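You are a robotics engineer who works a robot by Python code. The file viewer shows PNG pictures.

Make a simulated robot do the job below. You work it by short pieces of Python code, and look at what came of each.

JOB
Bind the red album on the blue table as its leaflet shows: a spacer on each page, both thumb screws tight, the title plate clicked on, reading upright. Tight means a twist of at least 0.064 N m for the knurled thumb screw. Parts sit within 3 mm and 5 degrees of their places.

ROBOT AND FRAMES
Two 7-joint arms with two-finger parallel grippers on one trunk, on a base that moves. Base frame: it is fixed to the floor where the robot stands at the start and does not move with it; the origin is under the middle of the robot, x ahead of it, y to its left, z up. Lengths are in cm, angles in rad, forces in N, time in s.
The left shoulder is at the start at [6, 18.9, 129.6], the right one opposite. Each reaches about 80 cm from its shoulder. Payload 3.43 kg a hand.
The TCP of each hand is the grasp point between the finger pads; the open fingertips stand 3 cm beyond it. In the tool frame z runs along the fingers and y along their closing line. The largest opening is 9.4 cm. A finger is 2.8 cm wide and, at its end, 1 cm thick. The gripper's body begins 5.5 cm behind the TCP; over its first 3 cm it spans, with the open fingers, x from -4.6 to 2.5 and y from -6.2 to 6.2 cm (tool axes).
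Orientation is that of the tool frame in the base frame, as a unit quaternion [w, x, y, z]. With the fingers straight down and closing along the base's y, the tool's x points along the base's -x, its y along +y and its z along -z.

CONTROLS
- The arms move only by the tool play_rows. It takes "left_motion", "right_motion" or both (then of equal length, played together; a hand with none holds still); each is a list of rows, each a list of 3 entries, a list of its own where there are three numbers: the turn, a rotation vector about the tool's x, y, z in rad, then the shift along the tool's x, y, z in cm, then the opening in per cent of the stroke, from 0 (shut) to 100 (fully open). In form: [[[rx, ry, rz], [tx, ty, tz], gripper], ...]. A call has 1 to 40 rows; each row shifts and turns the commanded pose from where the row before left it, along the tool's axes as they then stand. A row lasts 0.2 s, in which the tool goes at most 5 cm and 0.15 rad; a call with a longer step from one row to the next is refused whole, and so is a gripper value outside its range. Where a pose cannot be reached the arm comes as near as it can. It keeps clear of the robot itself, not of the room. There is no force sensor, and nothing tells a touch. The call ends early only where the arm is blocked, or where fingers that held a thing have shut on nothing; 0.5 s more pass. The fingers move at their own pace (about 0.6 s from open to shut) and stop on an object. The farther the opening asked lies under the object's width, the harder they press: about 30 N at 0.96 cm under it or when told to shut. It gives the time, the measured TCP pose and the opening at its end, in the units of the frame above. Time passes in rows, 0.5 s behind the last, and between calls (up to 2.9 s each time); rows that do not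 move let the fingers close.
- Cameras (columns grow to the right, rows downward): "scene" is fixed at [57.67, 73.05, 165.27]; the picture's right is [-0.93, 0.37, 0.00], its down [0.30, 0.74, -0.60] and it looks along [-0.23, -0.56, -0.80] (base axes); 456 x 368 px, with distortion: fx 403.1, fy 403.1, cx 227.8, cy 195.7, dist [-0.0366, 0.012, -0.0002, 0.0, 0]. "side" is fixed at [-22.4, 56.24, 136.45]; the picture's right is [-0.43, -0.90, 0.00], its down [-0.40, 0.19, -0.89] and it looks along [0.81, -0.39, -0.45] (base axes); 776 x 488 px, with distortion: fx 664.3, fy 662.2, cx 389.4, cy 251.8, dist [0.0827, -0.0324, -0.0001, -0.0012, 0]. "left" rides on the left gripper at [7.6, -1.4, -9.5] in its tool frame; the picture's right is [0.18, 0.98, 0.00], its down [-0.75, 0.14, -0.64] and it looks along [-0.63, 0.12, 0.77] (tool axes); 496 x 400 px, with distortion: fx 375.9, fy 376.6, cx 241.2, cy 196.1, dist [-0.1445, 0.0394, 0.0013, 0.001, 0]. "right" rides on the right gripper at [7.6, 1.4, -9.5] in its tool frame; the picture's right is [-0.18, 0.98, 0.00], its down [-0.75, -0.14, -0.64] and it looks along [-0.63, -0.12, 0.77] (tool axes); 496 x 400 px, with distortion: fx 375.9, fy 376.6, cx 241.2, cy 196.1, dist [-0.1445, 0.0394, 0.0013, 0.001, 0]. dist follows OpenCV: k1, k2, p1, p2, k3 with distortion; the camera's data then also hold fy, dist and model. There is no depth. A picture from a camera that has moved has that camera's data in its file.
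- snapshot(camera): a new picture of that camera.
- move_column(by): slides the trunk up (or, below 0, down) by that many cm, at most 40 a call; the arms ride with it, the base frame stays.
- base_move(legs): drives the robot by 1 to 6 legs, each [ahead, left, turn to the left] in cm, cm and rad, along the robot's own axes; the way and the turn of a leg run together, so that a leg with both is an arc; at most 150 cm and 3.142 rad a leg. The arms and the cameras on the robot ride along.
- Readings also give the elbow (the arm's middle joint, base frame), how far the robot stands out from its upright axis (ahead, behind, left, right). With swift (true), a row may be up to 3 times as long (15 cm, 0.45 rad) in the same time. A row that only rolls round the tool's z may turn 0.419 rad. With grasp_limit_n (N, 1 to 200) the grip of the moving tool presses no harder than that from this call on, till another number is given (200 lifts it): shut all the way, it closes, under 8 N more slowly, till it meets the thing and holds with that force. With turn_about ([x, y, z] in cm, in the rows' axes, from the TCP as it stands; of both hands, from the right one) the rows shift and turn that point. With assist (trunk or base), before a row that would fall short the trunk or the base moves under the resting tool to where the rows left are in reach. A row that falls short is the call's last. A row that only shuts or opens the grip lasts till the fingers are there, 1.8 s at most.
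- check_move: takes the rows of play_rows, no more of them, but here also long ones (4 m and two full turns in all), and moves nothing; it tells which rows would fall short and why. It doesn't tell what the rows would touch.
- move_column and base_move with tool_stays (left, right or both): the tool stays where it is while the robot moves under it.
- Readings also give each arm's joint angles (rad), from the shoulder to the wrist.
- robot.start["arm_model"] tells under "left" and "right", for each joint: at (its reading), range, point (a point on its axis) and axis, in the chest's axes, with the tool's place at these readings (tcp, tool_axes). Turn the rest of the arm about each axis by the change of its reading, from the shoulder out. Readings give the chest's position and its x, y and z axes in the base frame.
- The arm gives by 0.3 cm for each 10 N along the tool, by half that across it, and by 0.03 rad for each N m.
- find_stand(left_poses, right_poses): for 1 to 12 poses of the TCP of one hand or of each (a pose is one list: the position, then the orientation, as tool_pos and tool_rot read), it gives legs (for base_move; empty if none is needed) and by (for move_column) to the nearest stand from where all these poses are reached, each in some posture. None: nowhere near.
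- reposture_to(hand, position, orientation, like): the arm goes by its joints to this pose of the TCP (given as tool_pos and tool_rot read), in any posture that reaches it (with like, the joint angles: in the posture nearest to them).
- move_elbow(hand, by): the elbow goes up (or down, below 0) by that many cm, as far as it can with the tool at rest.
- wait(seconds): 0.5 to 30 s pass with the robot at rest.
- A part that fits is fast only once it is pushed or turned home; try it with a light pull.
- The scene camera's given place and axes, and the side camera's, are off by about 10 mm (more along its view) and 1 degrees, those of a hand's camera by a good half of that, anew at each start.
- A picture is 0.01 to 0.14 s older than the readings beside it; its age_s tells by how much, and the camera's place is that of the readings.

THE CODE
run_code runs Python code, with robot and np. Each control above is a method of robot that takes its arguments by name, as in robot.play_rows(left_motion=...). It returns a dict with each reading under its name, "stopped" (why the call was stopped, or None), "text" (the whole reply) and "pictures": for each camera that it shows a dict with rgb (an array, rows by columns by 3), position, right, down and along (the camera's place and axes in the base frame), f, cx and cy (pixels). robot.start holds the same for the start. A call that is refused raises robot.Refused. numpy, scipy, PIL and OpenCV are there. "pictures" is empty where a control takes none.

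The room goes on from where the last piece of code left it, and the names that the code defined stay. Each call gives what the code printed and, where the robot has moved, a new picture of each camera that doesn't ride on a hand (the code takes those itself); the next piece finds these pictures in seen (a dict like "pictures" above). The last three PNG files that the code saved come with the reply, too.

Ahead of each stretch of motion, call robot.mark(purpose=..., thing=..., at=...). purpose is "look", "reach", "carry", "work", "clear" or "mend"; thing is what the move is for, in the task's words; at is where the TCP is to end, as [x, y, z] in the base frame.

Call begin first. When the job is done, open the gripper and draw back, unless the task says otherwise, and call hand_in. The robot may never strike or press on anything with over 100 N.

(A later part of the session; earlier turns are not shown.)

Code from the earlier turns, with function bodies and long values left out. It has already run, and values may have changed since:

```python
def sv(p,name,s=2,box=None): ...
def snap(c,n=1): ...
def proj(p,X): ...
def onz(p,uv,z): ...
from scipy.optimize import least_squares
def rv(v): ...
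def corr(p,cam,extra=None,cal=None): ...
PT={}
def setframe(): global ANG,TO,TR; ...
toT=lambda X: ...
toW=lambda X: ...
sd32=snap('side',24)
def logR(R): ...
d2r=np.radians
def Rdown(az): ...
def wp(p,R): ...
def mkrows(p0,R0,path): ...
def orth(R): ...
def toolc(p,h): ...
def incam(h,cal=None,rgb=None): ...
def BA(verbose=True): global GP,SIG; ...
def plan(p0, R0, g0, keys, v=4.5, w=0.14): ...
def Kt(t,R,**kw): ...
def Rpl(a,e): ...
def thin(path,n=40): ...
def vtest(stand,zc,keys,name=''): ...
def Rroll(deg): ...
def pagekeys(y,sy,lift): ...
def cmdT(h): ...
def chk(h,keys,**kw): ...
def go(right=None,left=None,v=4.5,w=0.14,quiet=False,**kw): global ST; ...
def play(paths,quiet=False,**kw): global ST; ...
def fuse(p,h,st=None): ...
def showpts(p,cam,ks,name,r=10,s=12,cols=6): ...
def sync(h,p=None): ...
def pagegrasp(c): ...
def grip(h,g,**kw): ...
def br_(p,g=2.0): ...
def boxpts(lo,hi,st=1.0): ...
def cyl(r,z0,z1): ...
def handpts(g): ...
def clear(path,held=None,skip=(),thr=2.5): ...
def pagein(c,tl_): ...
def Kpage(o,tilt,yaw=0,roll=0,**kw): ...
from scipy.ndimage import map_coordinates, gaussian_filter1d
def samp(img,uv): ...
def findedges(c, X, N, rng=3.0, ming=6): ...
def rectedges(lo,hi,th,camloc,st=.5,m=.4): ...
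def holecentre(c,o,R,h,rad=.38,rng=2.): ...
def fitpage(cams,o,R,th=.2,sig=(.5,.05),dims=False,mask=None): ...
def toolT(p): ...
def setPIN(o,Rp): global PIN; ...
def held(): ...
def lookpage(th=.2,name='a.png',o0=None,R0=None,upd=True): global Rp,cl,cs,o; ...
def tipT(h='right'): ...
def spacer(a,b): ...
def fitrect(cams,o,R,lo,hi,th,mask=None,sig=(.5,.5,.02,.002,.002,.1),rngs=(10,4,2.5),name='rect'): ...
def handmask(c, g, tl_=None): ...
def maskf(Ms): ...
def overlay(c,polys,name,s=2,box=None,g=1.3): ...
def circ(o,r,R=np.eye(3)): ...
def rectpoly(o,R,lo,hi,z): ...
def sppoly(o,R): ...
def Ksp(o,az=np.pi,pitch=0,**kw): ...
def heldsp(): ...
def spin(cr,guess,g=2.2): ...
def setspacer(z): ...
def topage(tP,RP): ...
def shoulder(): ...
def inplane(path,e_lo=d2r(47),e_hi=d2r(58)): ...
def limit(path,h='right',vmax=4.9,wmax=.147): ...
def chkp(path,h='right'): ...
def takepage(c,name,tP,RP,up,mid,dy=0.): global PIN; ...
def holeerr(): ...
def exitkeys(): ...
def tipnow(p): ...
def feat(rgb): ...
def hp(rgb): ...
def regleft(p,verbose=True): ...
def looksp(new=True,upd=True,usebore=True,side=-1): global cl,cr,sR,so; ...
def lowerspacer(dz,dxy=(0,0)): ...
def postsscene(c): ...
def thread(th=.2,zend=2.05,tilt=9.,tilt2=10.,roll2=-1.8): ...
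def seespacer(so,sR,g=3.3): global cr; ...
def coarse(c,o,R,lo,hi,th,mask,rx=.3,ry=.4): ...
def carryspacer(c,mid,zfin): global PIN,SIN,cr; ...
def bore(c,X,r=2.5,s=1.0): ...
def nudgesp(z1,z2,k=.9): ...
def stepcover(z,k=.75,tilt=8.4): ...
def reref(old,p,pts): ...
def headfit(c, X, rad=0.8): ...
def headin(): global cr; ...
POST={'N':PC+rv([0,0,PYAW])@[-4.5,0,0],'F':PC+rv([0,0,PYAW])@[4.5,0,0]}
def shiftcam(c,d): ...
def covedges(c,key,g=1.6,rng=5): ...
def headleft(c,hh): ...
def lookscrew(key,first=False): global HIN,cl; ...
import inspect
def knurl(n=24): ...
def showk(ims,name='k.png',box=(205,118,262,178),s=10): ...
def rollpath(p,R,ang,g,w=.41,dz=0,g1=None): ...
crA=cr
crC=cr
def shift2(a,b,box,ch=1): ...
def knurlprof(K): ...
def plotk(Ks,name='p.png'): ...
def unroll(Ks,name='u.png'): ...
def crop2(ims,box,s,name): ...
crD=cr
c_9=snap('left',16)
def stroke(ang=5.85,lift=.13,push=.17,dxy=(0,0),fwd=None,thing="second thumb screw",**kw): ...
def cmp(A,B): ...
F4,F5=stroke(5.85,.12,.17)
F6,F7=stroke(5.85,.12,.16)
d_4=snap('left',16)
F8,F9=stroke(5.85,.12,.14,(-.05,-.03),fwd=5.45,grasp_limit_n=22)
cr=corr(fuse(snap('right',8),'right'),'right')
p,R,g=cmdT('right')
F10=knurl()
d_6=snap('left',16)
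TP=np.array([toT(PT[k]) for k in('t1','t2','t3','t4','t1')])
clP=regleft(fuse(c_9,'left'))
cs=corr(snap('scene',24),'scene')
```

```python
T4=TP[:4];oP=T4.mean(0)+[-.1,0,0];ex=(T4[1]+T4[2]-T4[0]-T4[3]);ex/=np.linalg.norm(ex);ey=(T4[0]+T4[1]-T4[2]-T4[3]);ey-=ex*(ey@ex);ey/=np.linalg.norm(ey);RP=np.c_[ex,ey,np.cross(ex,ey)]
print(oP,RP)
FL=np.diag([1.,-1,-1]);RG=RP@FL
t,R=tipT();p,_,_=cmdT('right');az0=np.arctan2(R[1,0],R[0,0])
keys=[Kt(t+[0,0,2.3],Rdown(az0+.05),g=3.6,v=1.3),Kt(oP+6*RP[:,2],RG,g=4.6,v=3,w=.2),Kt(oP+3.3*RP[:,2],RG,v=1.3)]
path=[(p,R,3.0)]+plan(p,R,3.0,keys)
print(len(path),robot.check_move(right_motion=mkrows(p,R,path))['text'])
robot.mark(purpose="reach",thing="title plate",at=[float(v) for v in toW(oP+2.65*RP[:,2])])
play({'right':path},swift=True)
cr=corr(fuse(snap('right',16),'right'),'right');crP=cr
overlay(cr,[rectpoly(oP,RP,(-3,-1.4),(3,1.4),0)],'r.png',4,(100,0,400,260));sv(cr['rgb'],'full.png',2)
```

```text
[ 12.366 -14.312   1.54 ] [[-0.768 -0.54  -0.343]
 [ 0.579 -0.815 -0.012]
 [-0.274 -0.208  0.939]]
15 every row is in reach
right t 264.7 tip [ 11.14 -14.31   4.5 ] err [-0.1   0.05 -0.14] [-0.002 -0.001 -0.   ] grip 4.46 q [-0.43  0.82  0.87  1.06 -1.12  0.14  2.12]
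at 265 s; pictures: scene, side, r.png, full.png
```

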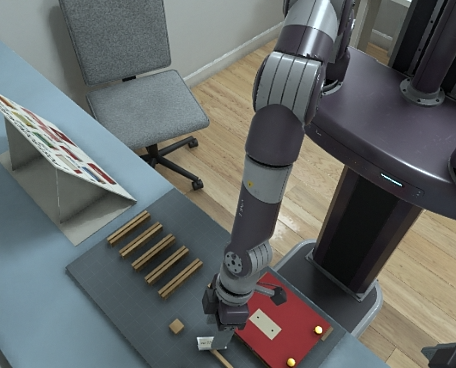

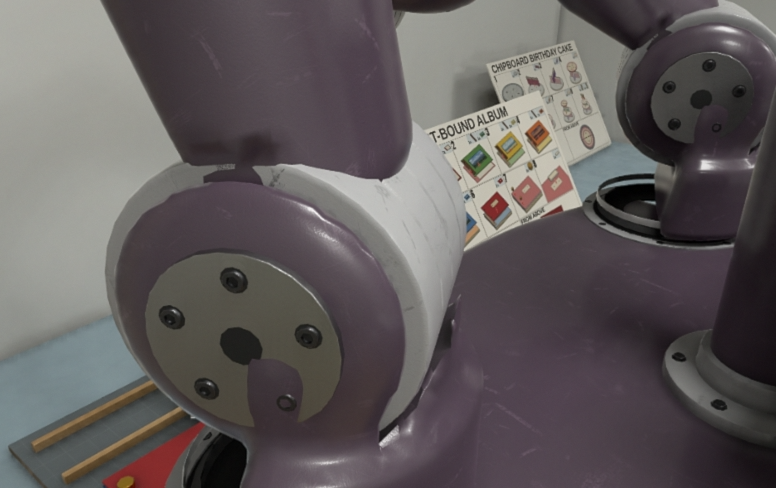

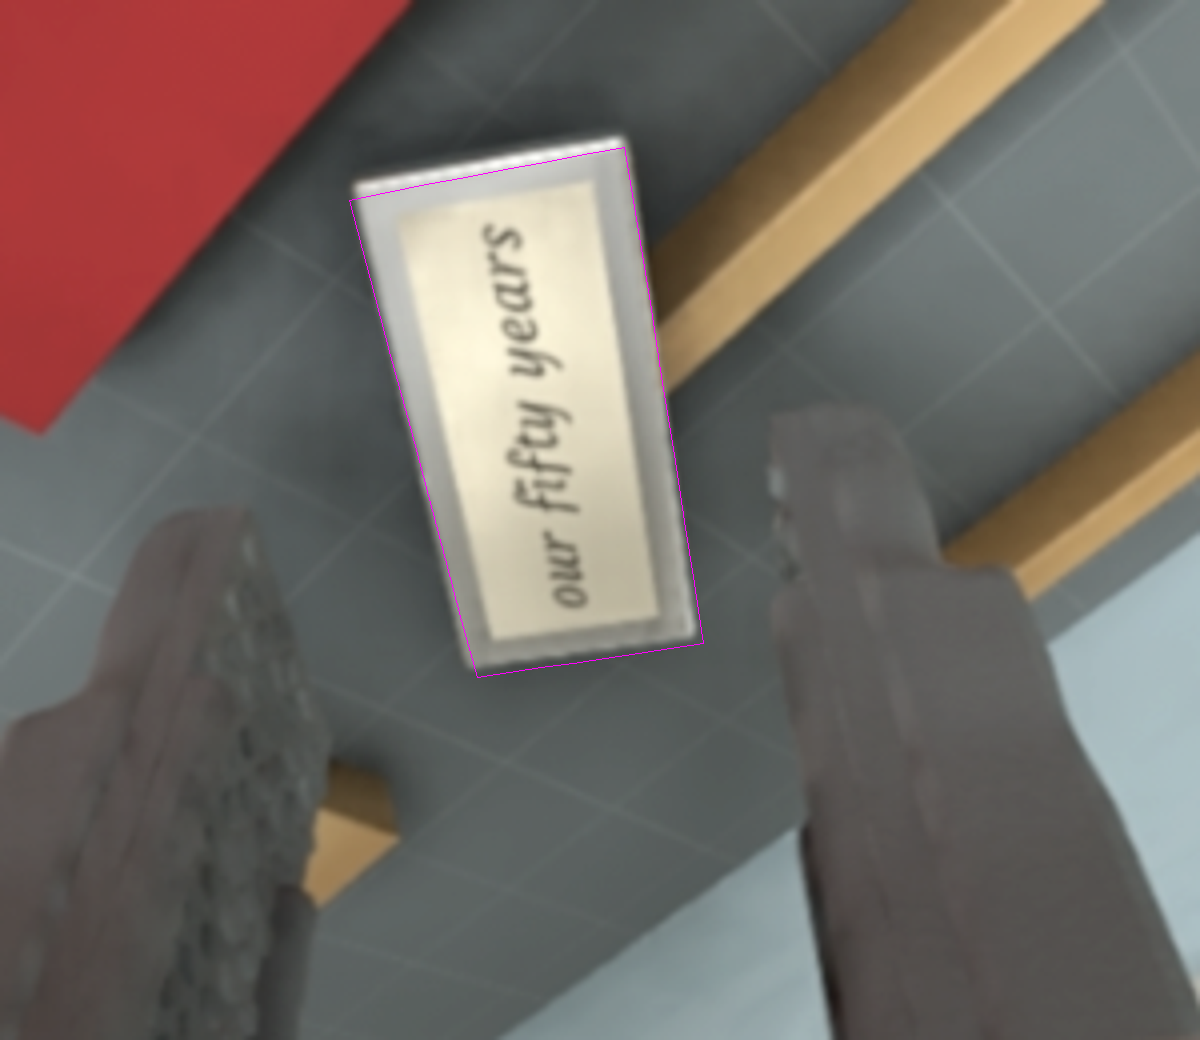

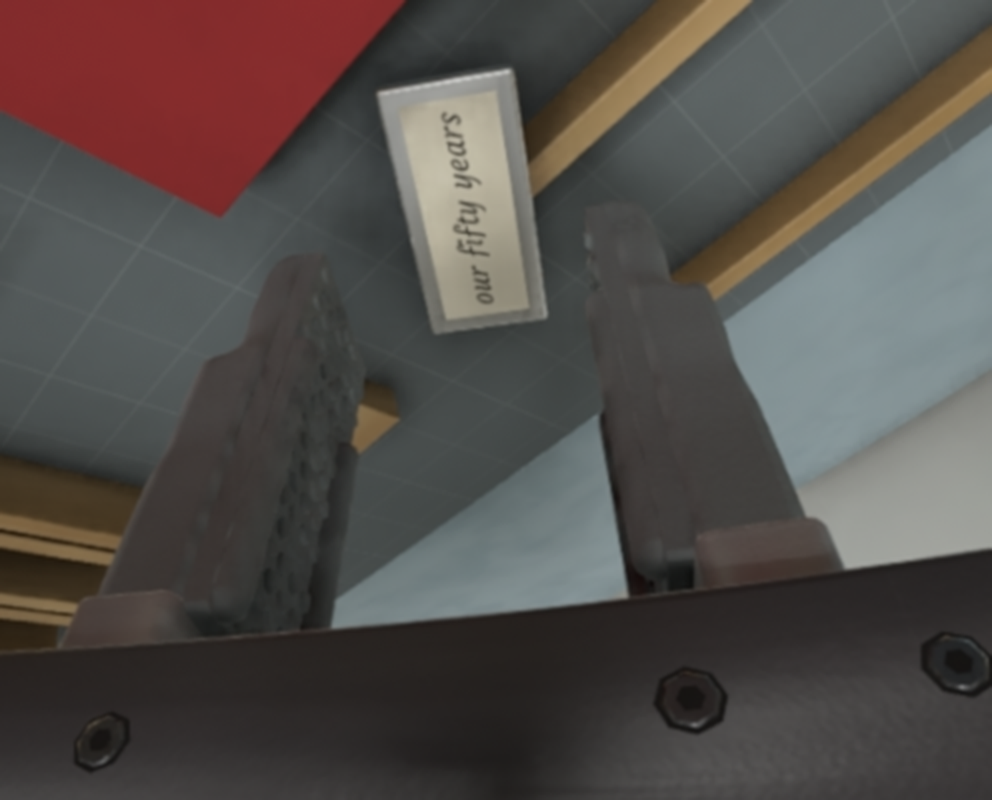

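```python
def seg(a,b,n): return np.linspace(a,b,n)
def plateedges(D,campos):
    Lh,Wh,th,l_,w_=D;X=[];N=[];tag=[]
    def add(P,n,t,g):
        for q in P: X.append(q);N.append([n,t]);tag.append(g)
    for s in(1,-1):
        add(seg([-l_+.3,s*w_,0],[l_-.3,s*w_,0],16),[0,s,0],[1,0,0],'lab');add(seg([s*l_,-w_+.25,0],[s*l_,w_-.25,0],8),[s,0,0],[0,1,0],'lab')
        vis=s*campos[1]>1.4;add(seg([-Lh+.3,s*Wh,-th*vis],[Lh-.3,s*Wh,-th*vis],16),[0,s,0],[1,0,0],'out')
        vis=s*campos[0]>3;add(seg([s*Lh,-Wh+.25,-th*vis],[s*Lh,Wh-.25,-th*vis],8),[s,0,0],[0,1,0],'out')
    return np.array(X),np.array(N,float),np.array(tag)
def fitplate(cams,o,R,D,sigD=(.2,.2,.2,.2,.2),sig=(.5,.5,.5,.1,.1,.1),rngs=(3,2,1.5),mask=None,shift=None):
    o0,R0,D0=np.array(o,float),R.copy(),np.array(D,float);nc=len(cams);x=np.zeros(11+3*nc);shift=shift or [1e-4]*nc
    un=lambda x:(o0+x[:3],rv(x[3:6])@R0,D0+x[6:11])
    for rng in rngs:
        o,R,D=un(x);E=[]
        for i,c in enumerate(cams):
            cp=R.T@(toT(c['position'])-o);X,N,tag=plateedges(D,cp);near=np.linalg.norm(cp)<25;Y=X@R.T+o+x[11+3*i:14+3*i]
            uv,n,ok=findedges(c,Y,N@R.T,rng if near else 1.3,3)
            if not near and c['f']>400: ok&=tag=='out'
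            if mask: ok&=mask(c,Y)
            E.append((c,cp,uv,n,ok))
        def res(x):
            o,R,D=un(x)
            return np.concatenate([(((proj(c,toW(plateedges(D,cp)[0]@R.T+o+x[11+3*i:14+3*i]))-uv)*n).sum(1)/.5)[ok] for i,(c,cp,uv,n,ok) in enumerate(E)]+[x[:6]/sig,x[6:11]/sigD,x[11:]/np.repeat(shift,3)])
        s=least_squares(res,x,loss='soft_l1');x=s.x
    o,R,D=un(x);print('plate',o.round(3),'D',D.round(3),'n',[int(e[4].sum()) for e in E],'med',(np.median(np.abs(s.fun))*.5).round(2),'shifts',x[11:].round(2));return o,R,D
cl=regleft(fuse(snap('left',16),'left'))
o1,R1,D1=fitplate([crP,clP,cs],oP+.05*RP[:,0],RP,[2.95,1.4,.5,2.6,1.0],shift=[.01,.05,.08])
print(R1,np.degrees(logR(R1@RP.T)))
def platepolys(o,R,D): return [rectpoly(o,R,-D[:2],D[:2],0),rectpoly(o,R,-D[:2],D[:2],-D[2]),rectpoly(o,R,-D[3:],D[3:],0)]
overlay(crP,platepolys(o1,R1,D1),'r.png',7,(170,20,310,180),g=1);overlay(clP,platepolys(o1,R1,D1),'l.png',12,(275,145,345,215),g=1.0);overlay(cs,platepolys(o1,R1,D1),'s.png',16,(185,322,245,368),g=1.0)
print(rectpoly(o1,R1,-D1[:2],D1[:2],-D1[2])[::8])
```

```text
reg 6 shift [-0.02  0.17] rms 0.07
plate [ 12.205 -14.242   1.582] D [2.916 1.387 0.302 2.604 1.009] n [96, 96, 48] med 0.22 shifts [-0.    0.    0.    0.06  0.01 -0.01  0.03 -0.07 -0.01]
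[[-0.753 -0.543 -0.372]
 [ 0.596 -0.802 -0.035]
 [-0.28  -0.248  0.928]] [ 1.661 -1.745 -0.684]
[[ 15.267 -14.856   2.46 ]
 [ 10.875 -11.381   0.829]
 [  9.369 -13.606   0.142]
 [ 13.76  -17.082   1.773]]
at 265 s; pictures: r.png, l.png, s.png
```

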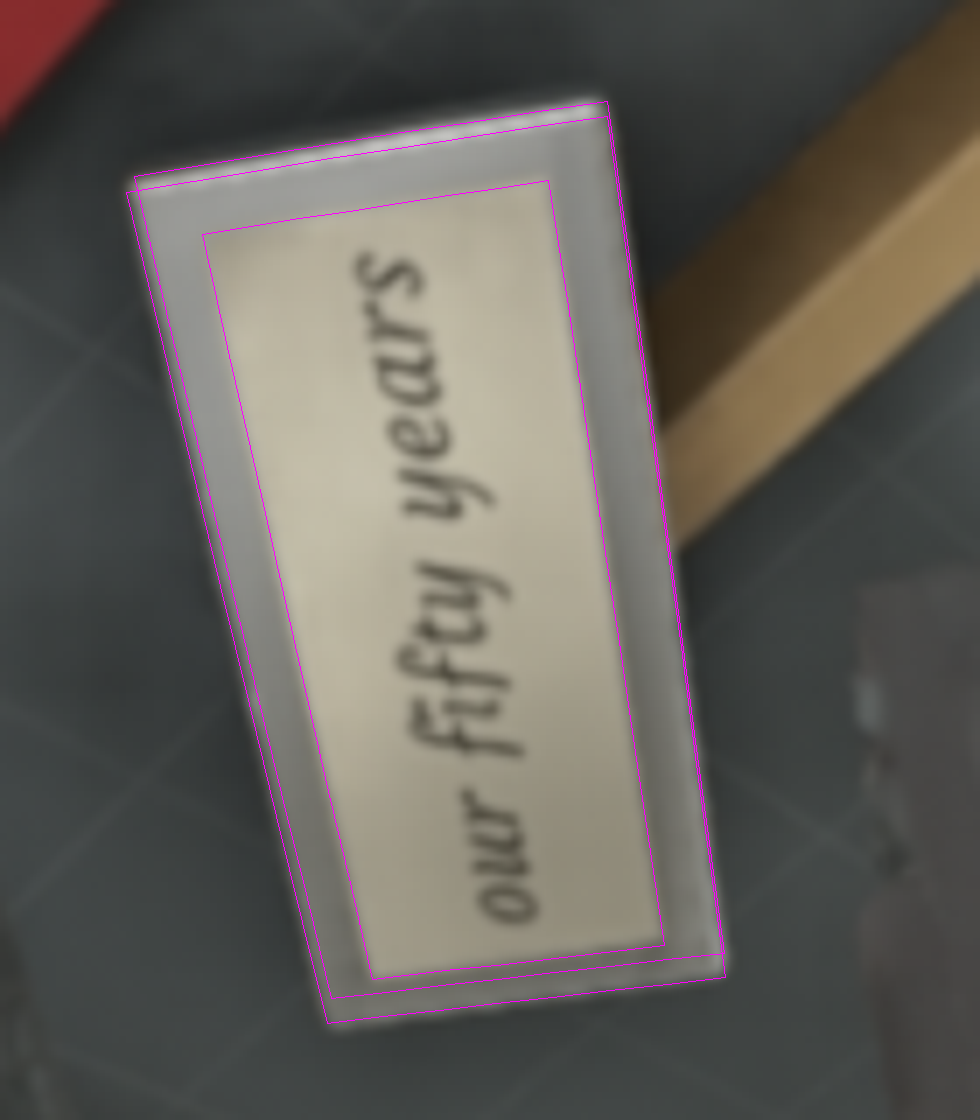

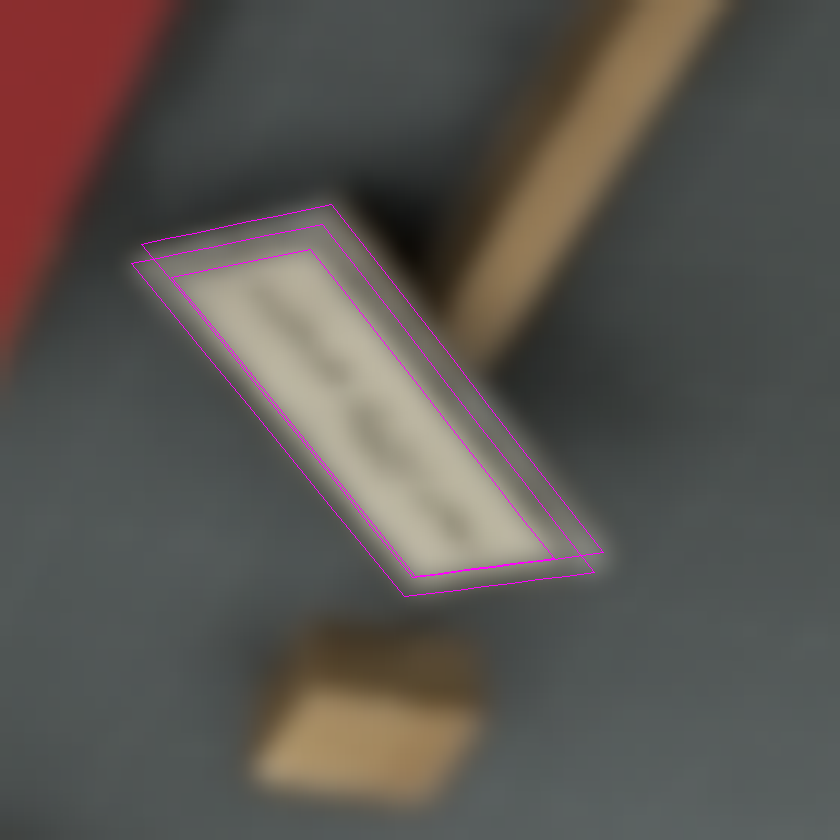

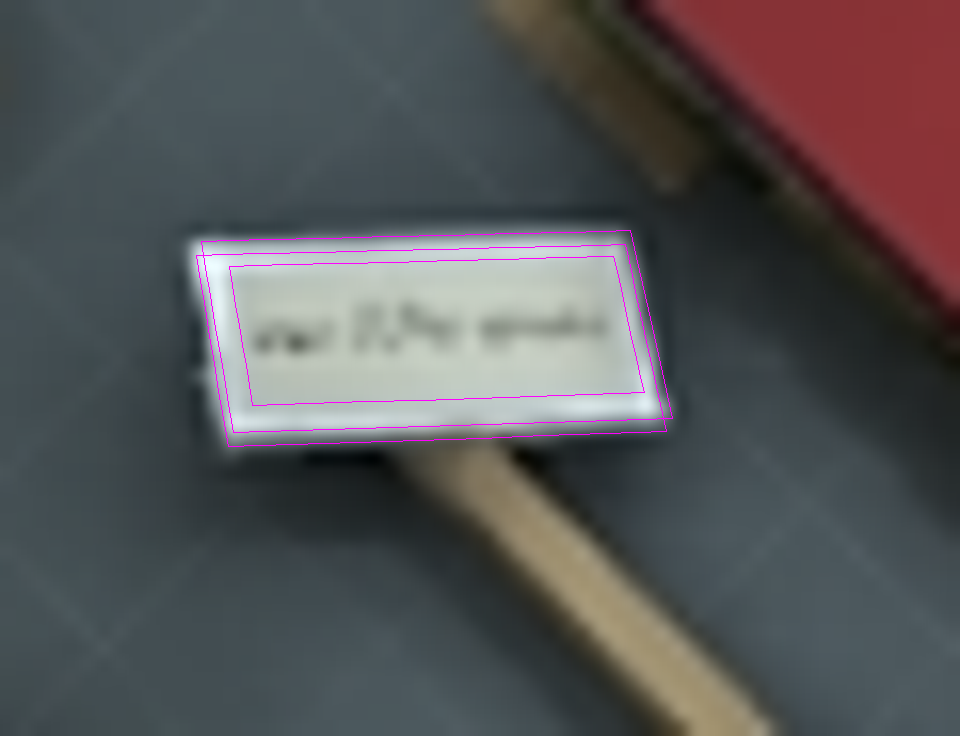

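```python
f4=lambda x,y:np.array([100+x/4-.5,y/4-.5])
b=toT(onz(crP,np.array([f4(648,247),f4(915,0)]),TO[2]));print('rail foot',b)
for z in(1.2,1.3,1.4,1.5,1.6): print(z,toT(onz(crP,np.array([f4(660,328),f4(1015,0),f4(672,392),f4(1105,0)]),TO[2]+z))[:,:2].round(2).tolist())
for z in(1.3,1.5): print('left',z,toT(onz(clP,np.array([[275+455/12-.5,145+330/12-.5],[275+490/12-.5,145+365/12-.5],[275+660/12-.5,145],[275+730/12-.5,145]]),TO[2]+z))[:,:2].round(2).tolist())
# bottom edge of the plate on the rail side
for s in np.arange(-2,2.1,.5): print(s,(o1+R1@[s,-1.4,-.35]).round(2),(o1+R1@[s,-2.5,-.35]).round(2),(o1+R1@[s,1.9,-.35]).round(2),(o1+R1@[s,3,-.35]).round(2))
```

```text
rail foot [[ 12.609 -12.298   0.   ]
 [ 12.675  -8.476   0.   ]]
1.2 [[12.62, -12.61], [12.61, -7.79], [13.4, -13.1], [13.37, -7.11]]
1.3 [[12.54, -12.58], [12.53, -7.8], [13.32, -13.07], [13.29, -7.13]]
1.4 [[12.46, -12.55], [12.45, -7.81], [13.23, -13.04], [13.2, -7.14]]
1.5 [[12.38, -12.52], [12.37, -7.82], [13.15, -13.01], [13.12, -7.15]]
1.6 [[12.3, -12.49], [12.29, -7.83], [13.06, -12.97], [13.03, -7.17]]
left 1.3 [[12.72, -12.64], [13.33, -13.19], [12.74, -6.61], [13.41, -6.42]]
left 1.5 [[12.61, -12.37], [13.22, -12.91], [12.64, -6.38], [13.3, -6.18]]
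-2.0 [ 14.6  -14.3    2.16] [ 15.2  -13.42   2.44] [ 12.81 -16.95   1.35] [ 12.21 -17.83   1.07]
-1.5 [ 14.22 -14.     2.02] [ 14.82 -13.12   2.3 ] [ 12.43 -16.65   1.21] [ 11.84 -17.53   0.93]
-1.0 [ 13.85 -13.7    1.88] [ 14.45 -12.82   2.16] [ 12.06 -16.35   1.07] [ 11.46 -17.23   0.79]
-0.5 [ 13.47 -13.4    1.74] [ 14.07 -12.52   2.02] [ 11.68 -16.05   0.93] [ 11.08 -16.93   0.65]
0.0 [ 13.1  -13.11   1.6 ] [ 13.69 -12.22   1.88] [ 11.3  -15.75   0.79] [ 10.71 -16.64   0.51]
0.5 [ 12.72 -12.81   1.46] [ 13.32 -11.93   1.74] [ 10.93 -15.46   0.65] [ 10.33 -16.34   0.37]
1.0 [ 12.34 -12.51   1.32] [ 12.94 -11.63   1.6 ] [ 10.55 -15.16   0.51] [  9.95 -16.04   0.23]
1.5 [ 11.97 -12.21   1.18] [ 12.56 -11.33   1.46] [ 10.17 -14.86   0.37] [  9.58 -15.74   0.09]
2.0 [ 11.59 -11.91   1.04] [ 12.19 -11.03   1.32] [  9.8  -14.56   0.23] [  9.2  -15.45  -0.05]
at 265 s; pictures: none, as the robot has not moved
```

```python
RP1=rv(.8*logR(R1@RP.T))@RP;RG=RP1@FL;DP=D1.copy()
go(right=[Kt(o1+1.2*RP1[:,2],RG,g=3.8,v=1.2),Kt(o1-.28*RP1[:,2],RG,v=.6)])
cr=corr(fuse(snap('right',16),'right'),'right');cl=regleft(fuse(snap('left',16),'left'));crQ=cr
M=maskf({id(cr):handmask(cr,3.8)})
o2,R2,D2=fitplate([cr],o1,R1,DP,sigD=(.003,)*5,sig=(.2,.2,.2,.02,.02,.02),mask=M,rngs=(5,2,1.5))
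p,R=toolT(cr);print('plate top in tool',R.T@(o2-p),np.degrees(logR(R.T@R2@FL)),' from earlier fit',R.T@(o1-p))
overlay(cr,platepolys(o2,R2,DP),'r.png',4,(100,0,400,260),g=1);overlay(cl,platepolys(o1,R1,DP)[:1],'l.png',12,(275,145,345,215),g=1.3)
```

```text
right t 266.2 tip [ 12.31 -14.31   1.22] err [ 0.   -0.07 -0.1 ] [-0.002 -0.     0.003] grip 3.82 q [-0.41  0.92  0.93  0.87 -1.15  0.13  2.15]
reg 9 shift [0.01 0.11] rms 0.12
plate [ 12.311 -14.291   1.481] D [2.915 1.389 0.302 2.604 1.009] n [91] med 0.27 shifts [ 0. -0. -0.]
plate top in tool [-0.108  0.029  2.817] [ 0.613 -0.646  0.198]  from earlier fit [-0.027  0.036  2.686]
at 266 s; pictures: scene, side, r.png, l.png
```

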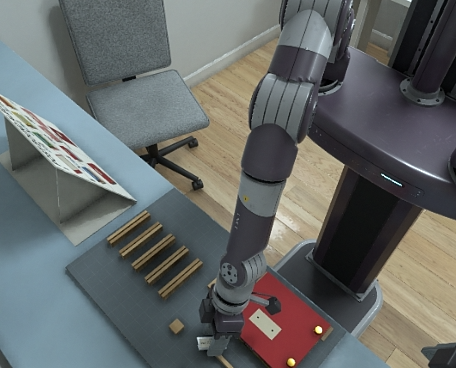

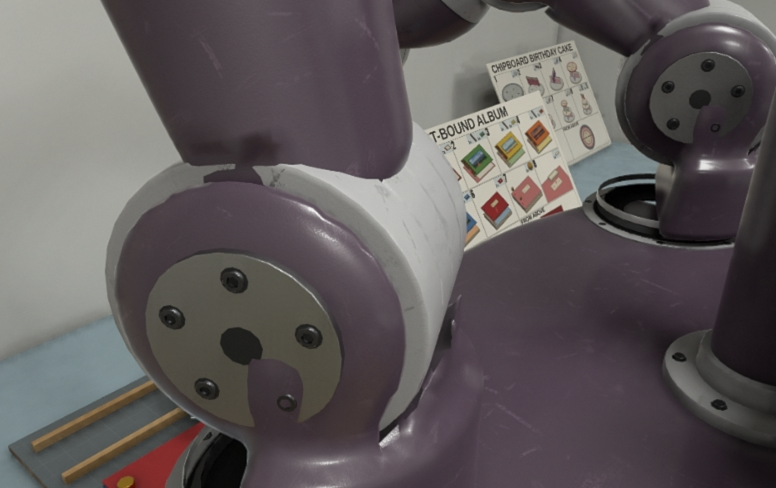

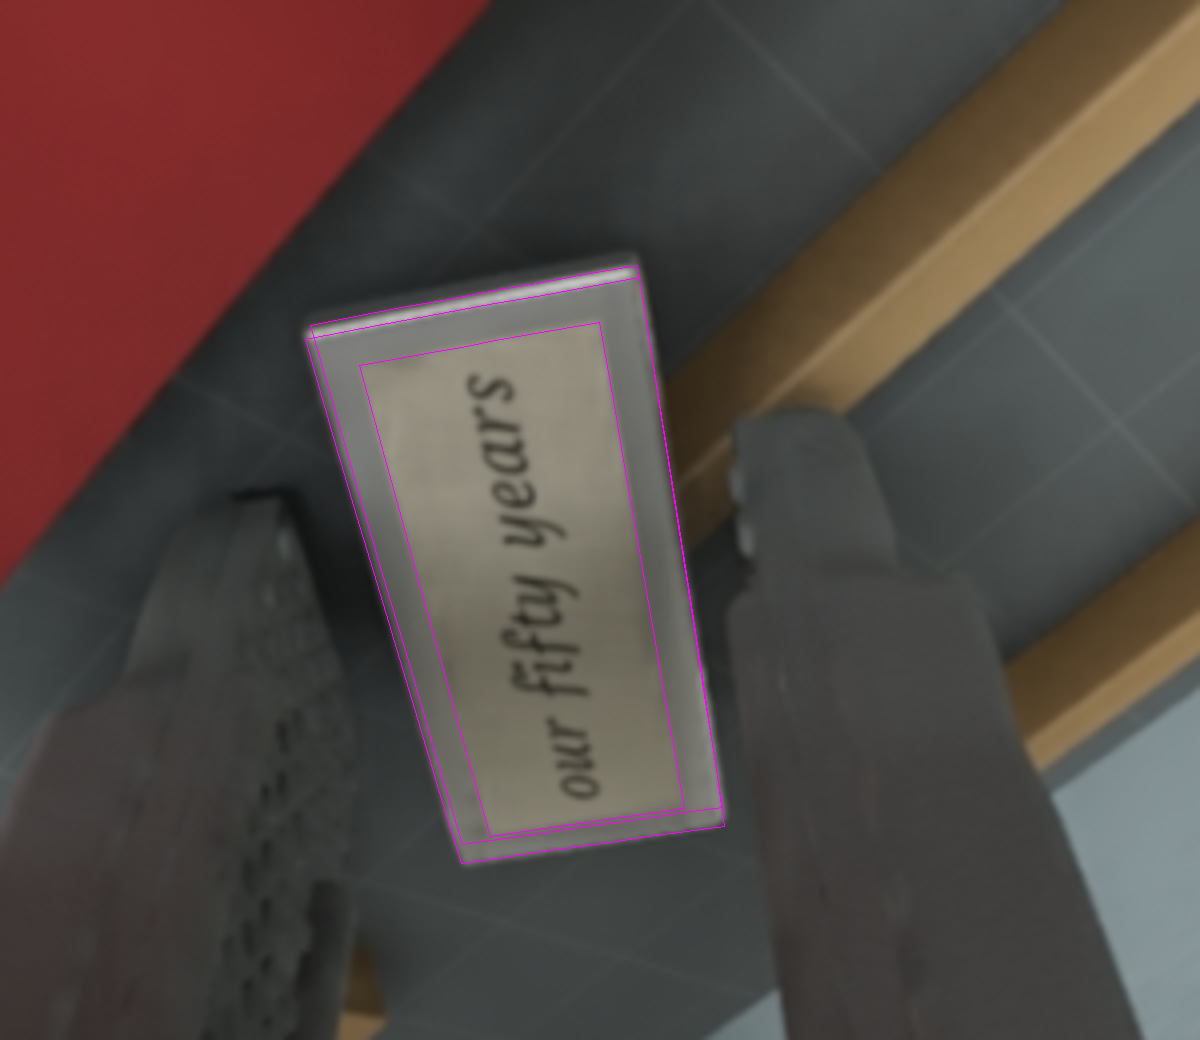

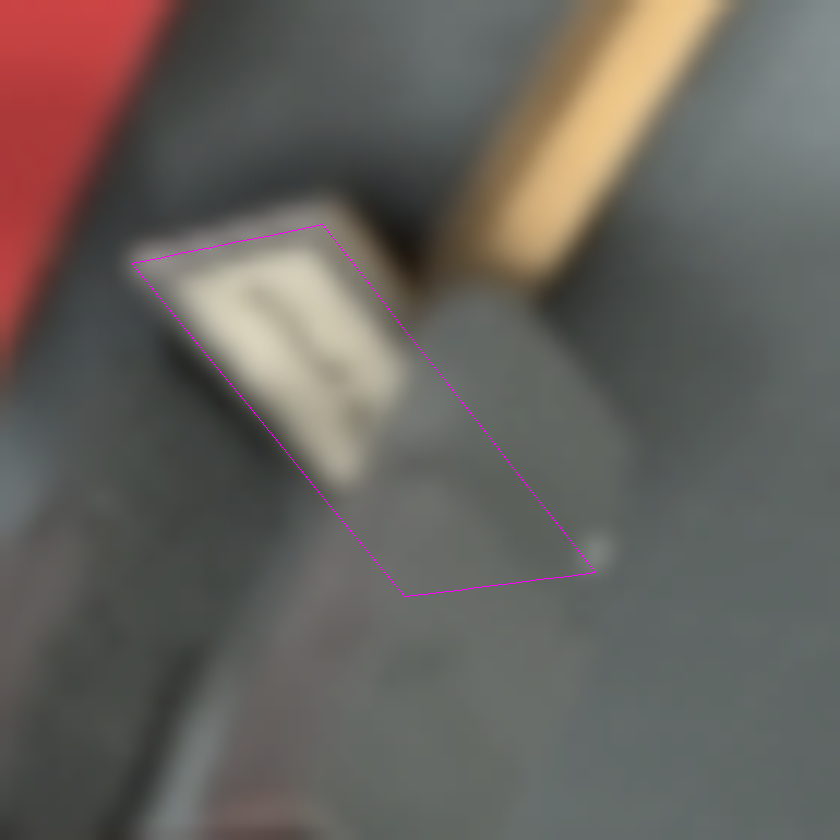

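```python
p,R,g=cmdT('right');p1=p+R@[-.05,.02,.11]
play({'right':[(p+R@[-.02,.01,.03],R,3.3),(p1,R,3.1),(p1,R,0)]},grasp_limit_n=22)
cr=corr(fuse(snap('right',16),'right'),'right');cl=regleft(fuse(snap('left',16),'left'));crR=cr
p,R=toolT(cr)
overlay(cr,platepolys(o2,R2,DP),'r.png',4,(100,0,400,260),g=1.3);overlay(cl,platepolys(o1,R1,DP)[:1],'l.png',12,(275,145,345,215),g=1.3)
```

```text
right t 267.9 tip [ 12.37 -14.21   1.16] err [-0.04  0.03 -0.08] [ 0.002 -0.003  0.001] grip 2.71 q [-0.41  0.92  0.93  0.87 -1.15  0.13  2.15]
reg 9 shift [0.11 0.1 ] rms 0.1
at 268 s; pictures: scene, side, r.png, l.png
```

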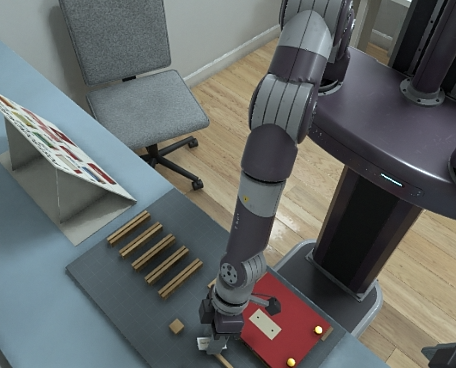

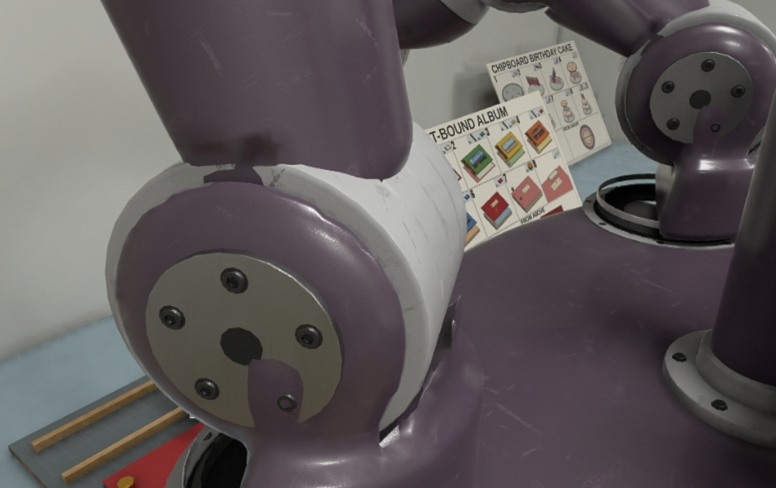

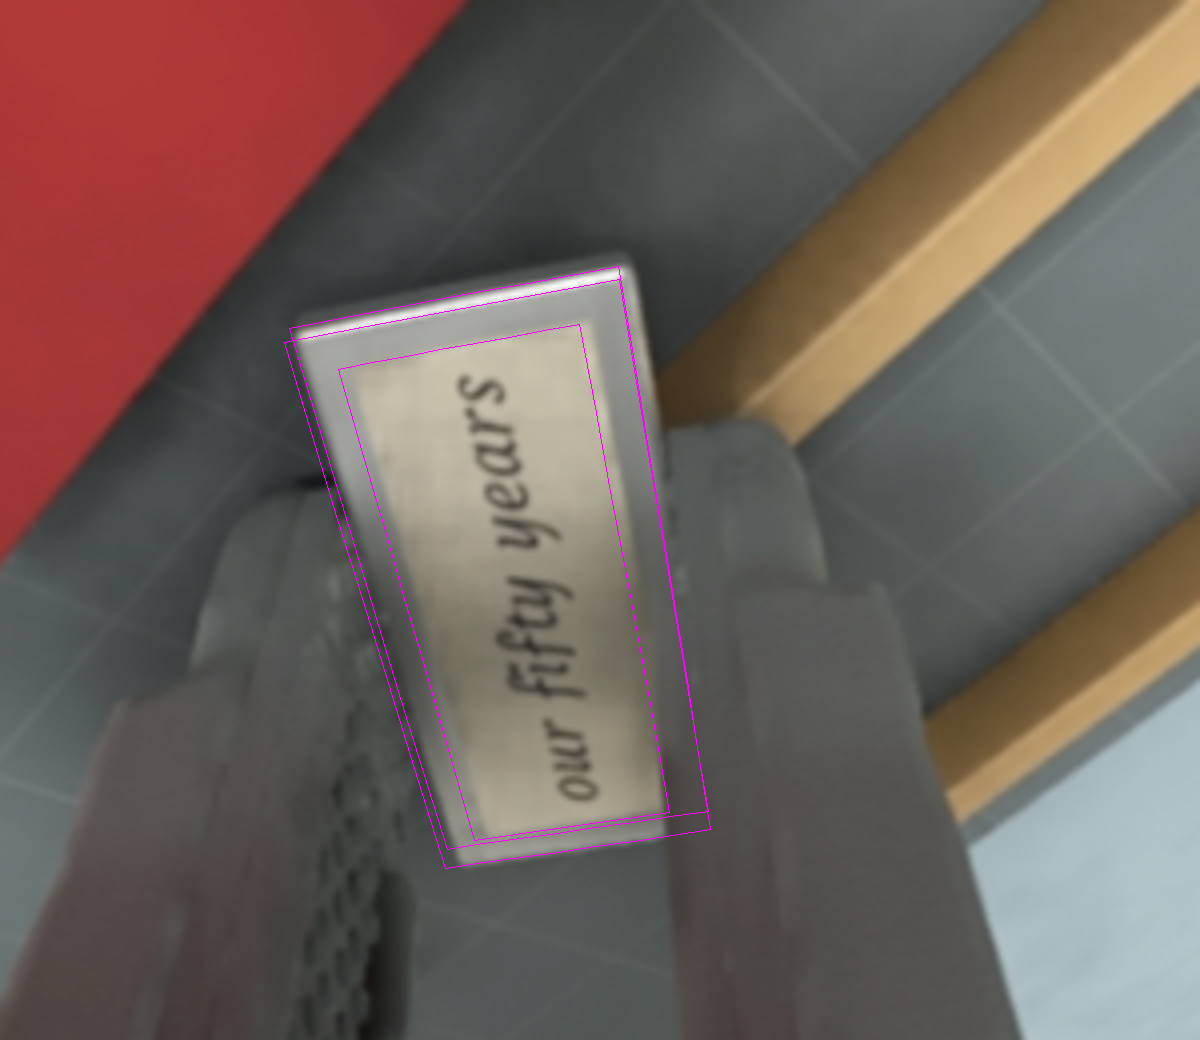

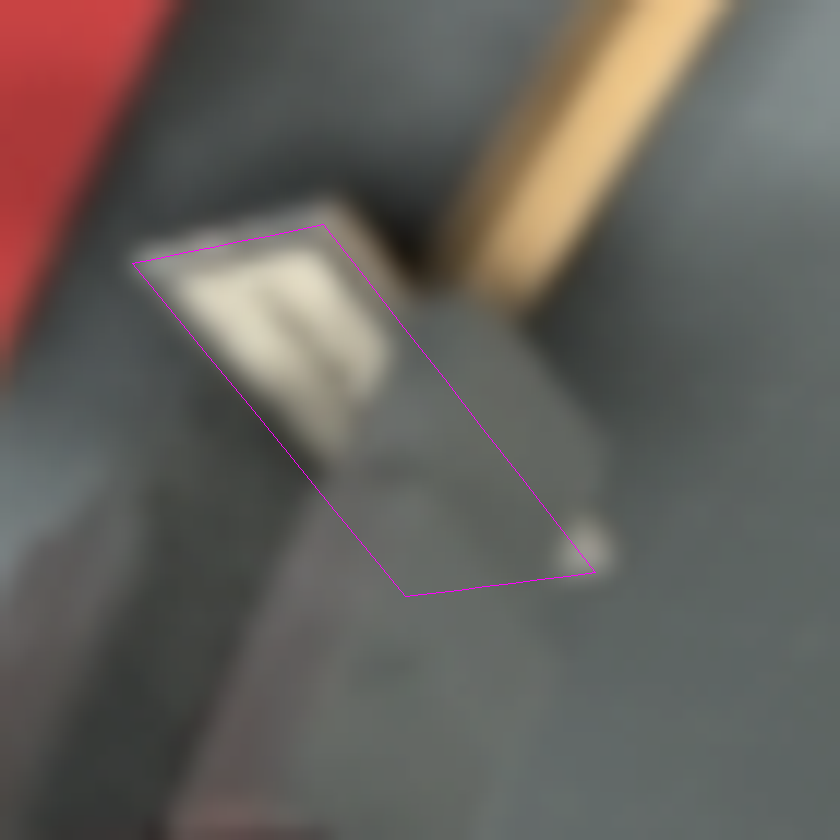

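```python
def padfit(c,o,yaw,dims=(1.6,3.3),mask=None,free=False,z=2.73,rngs=(5,2,1.5)):
    x=np.r_[o[:2],yaw,dims,0]
    def pts(x):
        X=[];N=[]
        for s in(1,-1):
            for y in np.linspace(-3.1,3.1,32): X.append([s*x[3],y,0]);N.append([[s,0,0],[0,1,0]])
            for u in np.linspace(-1.4,1.4,15): X.append([u,s*x[4],0]);N.append([[0,s,0],[1,0,0]])
        R=rv([0,0,x[2]]);return np.array(X)@R.T+[x[0],x[1],z],np.array(N,float)@R.T
    x0=x.copy()
    for rng in rngs:
        X,N=pts(x);uv,n,ok=findedges(c,X,N,rng,6)
        if mask: ok&=mask(c,X)
        s=least_squares(lambda x:np.r_[(((proj(c,toW(pts(x)[0]))-uv)*n).sum(1)+x[5])[ok]/.3,(x-x0)/[.5,.5,.03,.2 if free else .002,.2 if free else .002,.01 if free else .3]],x,loss='cauchy' if rng<3 else 'soft_l1');x=s.x
    return x,int(ok.sum())
def blob(c,X,r=5):
    u=proj(c,toW(X))[0];g=c['rgb'][...,1].astype(float)
    for it in range(4):
        xs=np.arange(-r,r+.01,.25);U,W=np.meshgrid(xs,xs);v=map_coordinates(g,[u[1]+W,u[0]+U],order=1);m=U**2+W**2<r*r;w=np.clip(np.percentile(v[m],75)-8-v,0,None)*m;u=u+[(w*U).sum()/w.sum(),(w*W).sum()/w.sum()]
    return toT(onz(c,u,TO[2]+X[2])[0])
for c in(crA,crC,crD):
    x,n=padfit(c,[1.77,-8.86],d2r(-.88),free=True,mask=maskf({id(c):handmask(c,1.6)}));Rz=rv([0,0,x[2]]);o=np.r_[x[:2],2.73]
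    print(x.round(3),n,[((blob(c,o+Rz@[0,s*1.9,0],9)-o)@Rz).round(3) for s in(1,-1)])
x,n=padfit(cl,[1.77,-8.86],d2r(-.88),free=True);Rz=rv([0,0,x[2]]);o=np.r_[x[:2],2.73];print('left',x.round(3),n,[((blob(cl,o+Rz@[0,s*1.9,0],3.2)-o)@Rz).round(3) for s in(1,-1)])
overlay(cl,[rectpoly(o,Rz,-x[3:5],x[3:5],0)]+[circ(POST[k]+[0,0,z],.8) for k in'NF' for z in(2.73,3.55)],'l.png',6,(145,40,330,200),g=1)
import os;print(sorted(f for f in os.listdir('.') if f.endswith('.png')))
a=snap('side',24)['rgb'];crop2([sd32['rgb']],(370,85,600,275),6,'leaf_now.png')
```

```text
[ 1.804 -8.766 -0.015  1.597  3.195 -0.   ] 69 [array([0.003, 1.987, 0.   ]), array([ 0.006, -1.984,  0.   ])]
[ 1.787 -8.797 -0.018  1.6    3.203 -0.   ] 69 [array([0.004, 1.991, 0.   ]), array([ 0.007, -1.989,  0.   ])]
[ 1.871 -8.746 -0.011  1.6    3.204 -0.   ] 64 [array([0.001, 1.992, 0.   ]), array([ 0.006, -1.99 ,  0.   ])]
left [ 1.88  -8.77  -0.01   1.637  3.269  0.   ] 94 [array([-0.016,  1.99 ,  0.   ]), array([ 0.   , -1.989,  0.   ])]
['a.png', 'b.png', 'c.png', 'full.png', 'k.png', 'l.png', 'p.png', 'r.png', 's.png', 'u.png']
at 268 s; pictures: l.png, leaf_now.png
```

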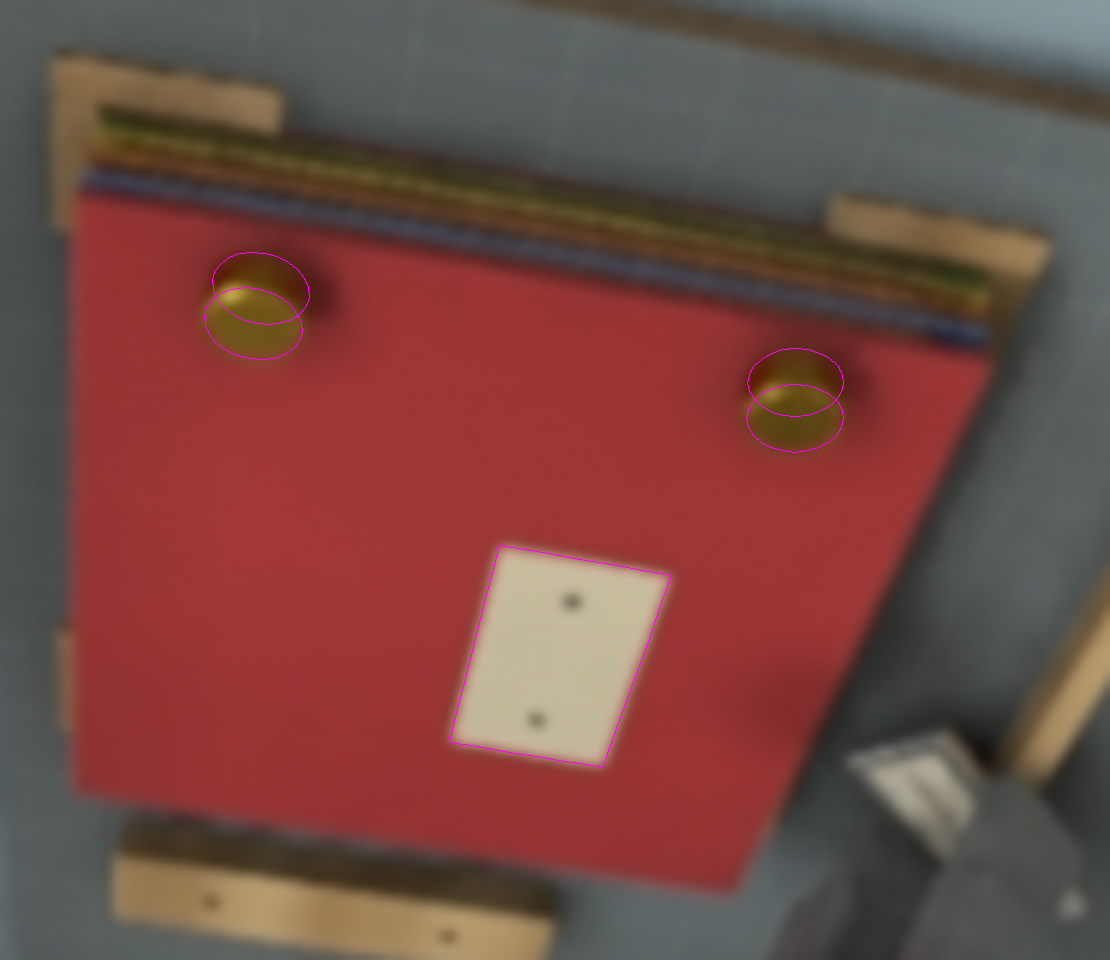

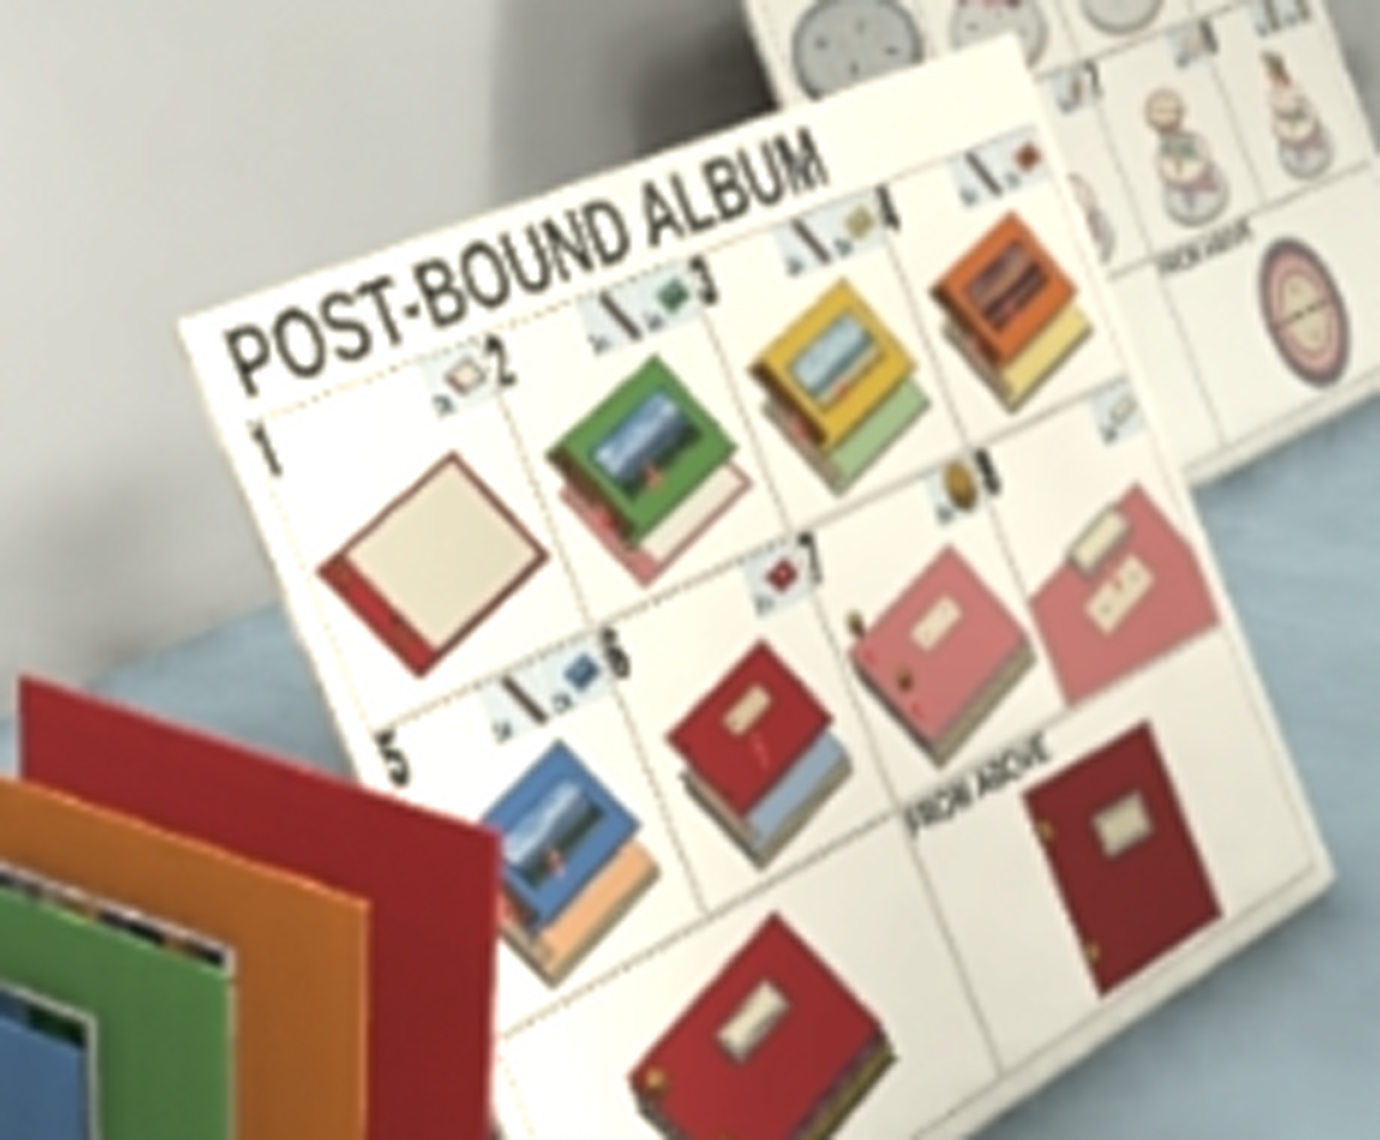

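```python
PAD=np.array([1.87,-8.77,2.73]);PADY=-.011
t,R=tipT();RE=Rdown(d2r(270)+PADY);om=logR(RE@R.T)
keys=[Kt(t-1.2*R[:,2],R,v=.7),Kt([9.5,-13.4,6.3],rv(.3*om)@R,v=2),Kt(PAD+[.3,-.2,3.2],rv(.97*om)@R,v=2),Kt(PAD+[0,0,1.5],RE,v=.9)]
path=plan(*cmdT('right'),keys);print(len(path),robot.check_move(right_motion=mkrows(*cmdT('right')[:2],path))['text'])
C8=np.array([[x,y,3.3] for x in(-3,3) for y in(-2.5,2.5)])
print([round(float((C8@b.T+a)[:,2].min()),1) for a,b,c in path],[round(float((C8@b.T+a)[:,0].min()),1) for a,b,c in path])
robot.mark(purpose="carry",thing="title plate",at=[float(v) for v in toW(PAD+[0,0,3])])
play({'right':path})
cr=corr(fuse(snap('right',16),'right'),'right');cl=regleft(fuse(snap('left',16),'left'))
overlay(cr,[rectpoly(PAD,rv([0,0,PADY]),(-1.6,-3.2),(1.6,3.2),0)],'r.png',4,(100,0,400,260),g=1.1);overlay(cl,[],'l.png',10,(195,110,280,200),g=1.1)
```

```text
21 every row is in reach
[-0.3, 0.3, 1.1, 1.9, 2.8, 3.7, 4.5, 4.9, 5.0, 5.1, 5.2, 5.2, 5.3, 5.3, 5.4, 5.4, 5.5, 5.4, 4.9, 4.2, 3.9] [8.8, 8.6, 8.2, 7.8, 7.5, 7.2, 6.9, 5.9, 5.0, 4.1, 3.3, 2.5, 1.8, 1.2, 0.7, 0.2, -0.2, -0.4, -0.6, -0.6, -0.7]
right t 273.2 tip [ 1.84 -8.72  4.19] err [-0.03  0.07 -0.04] [-0.005  0.001 -0.002] grip 2.71 q [-0.56  0.84  0.78  1.07 -0.    0.44 -1.  ]
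reg 9 shift [-0.14  0.17] rms 0.12
at 273 s; pictures: scene, side, r.png, l.png
```

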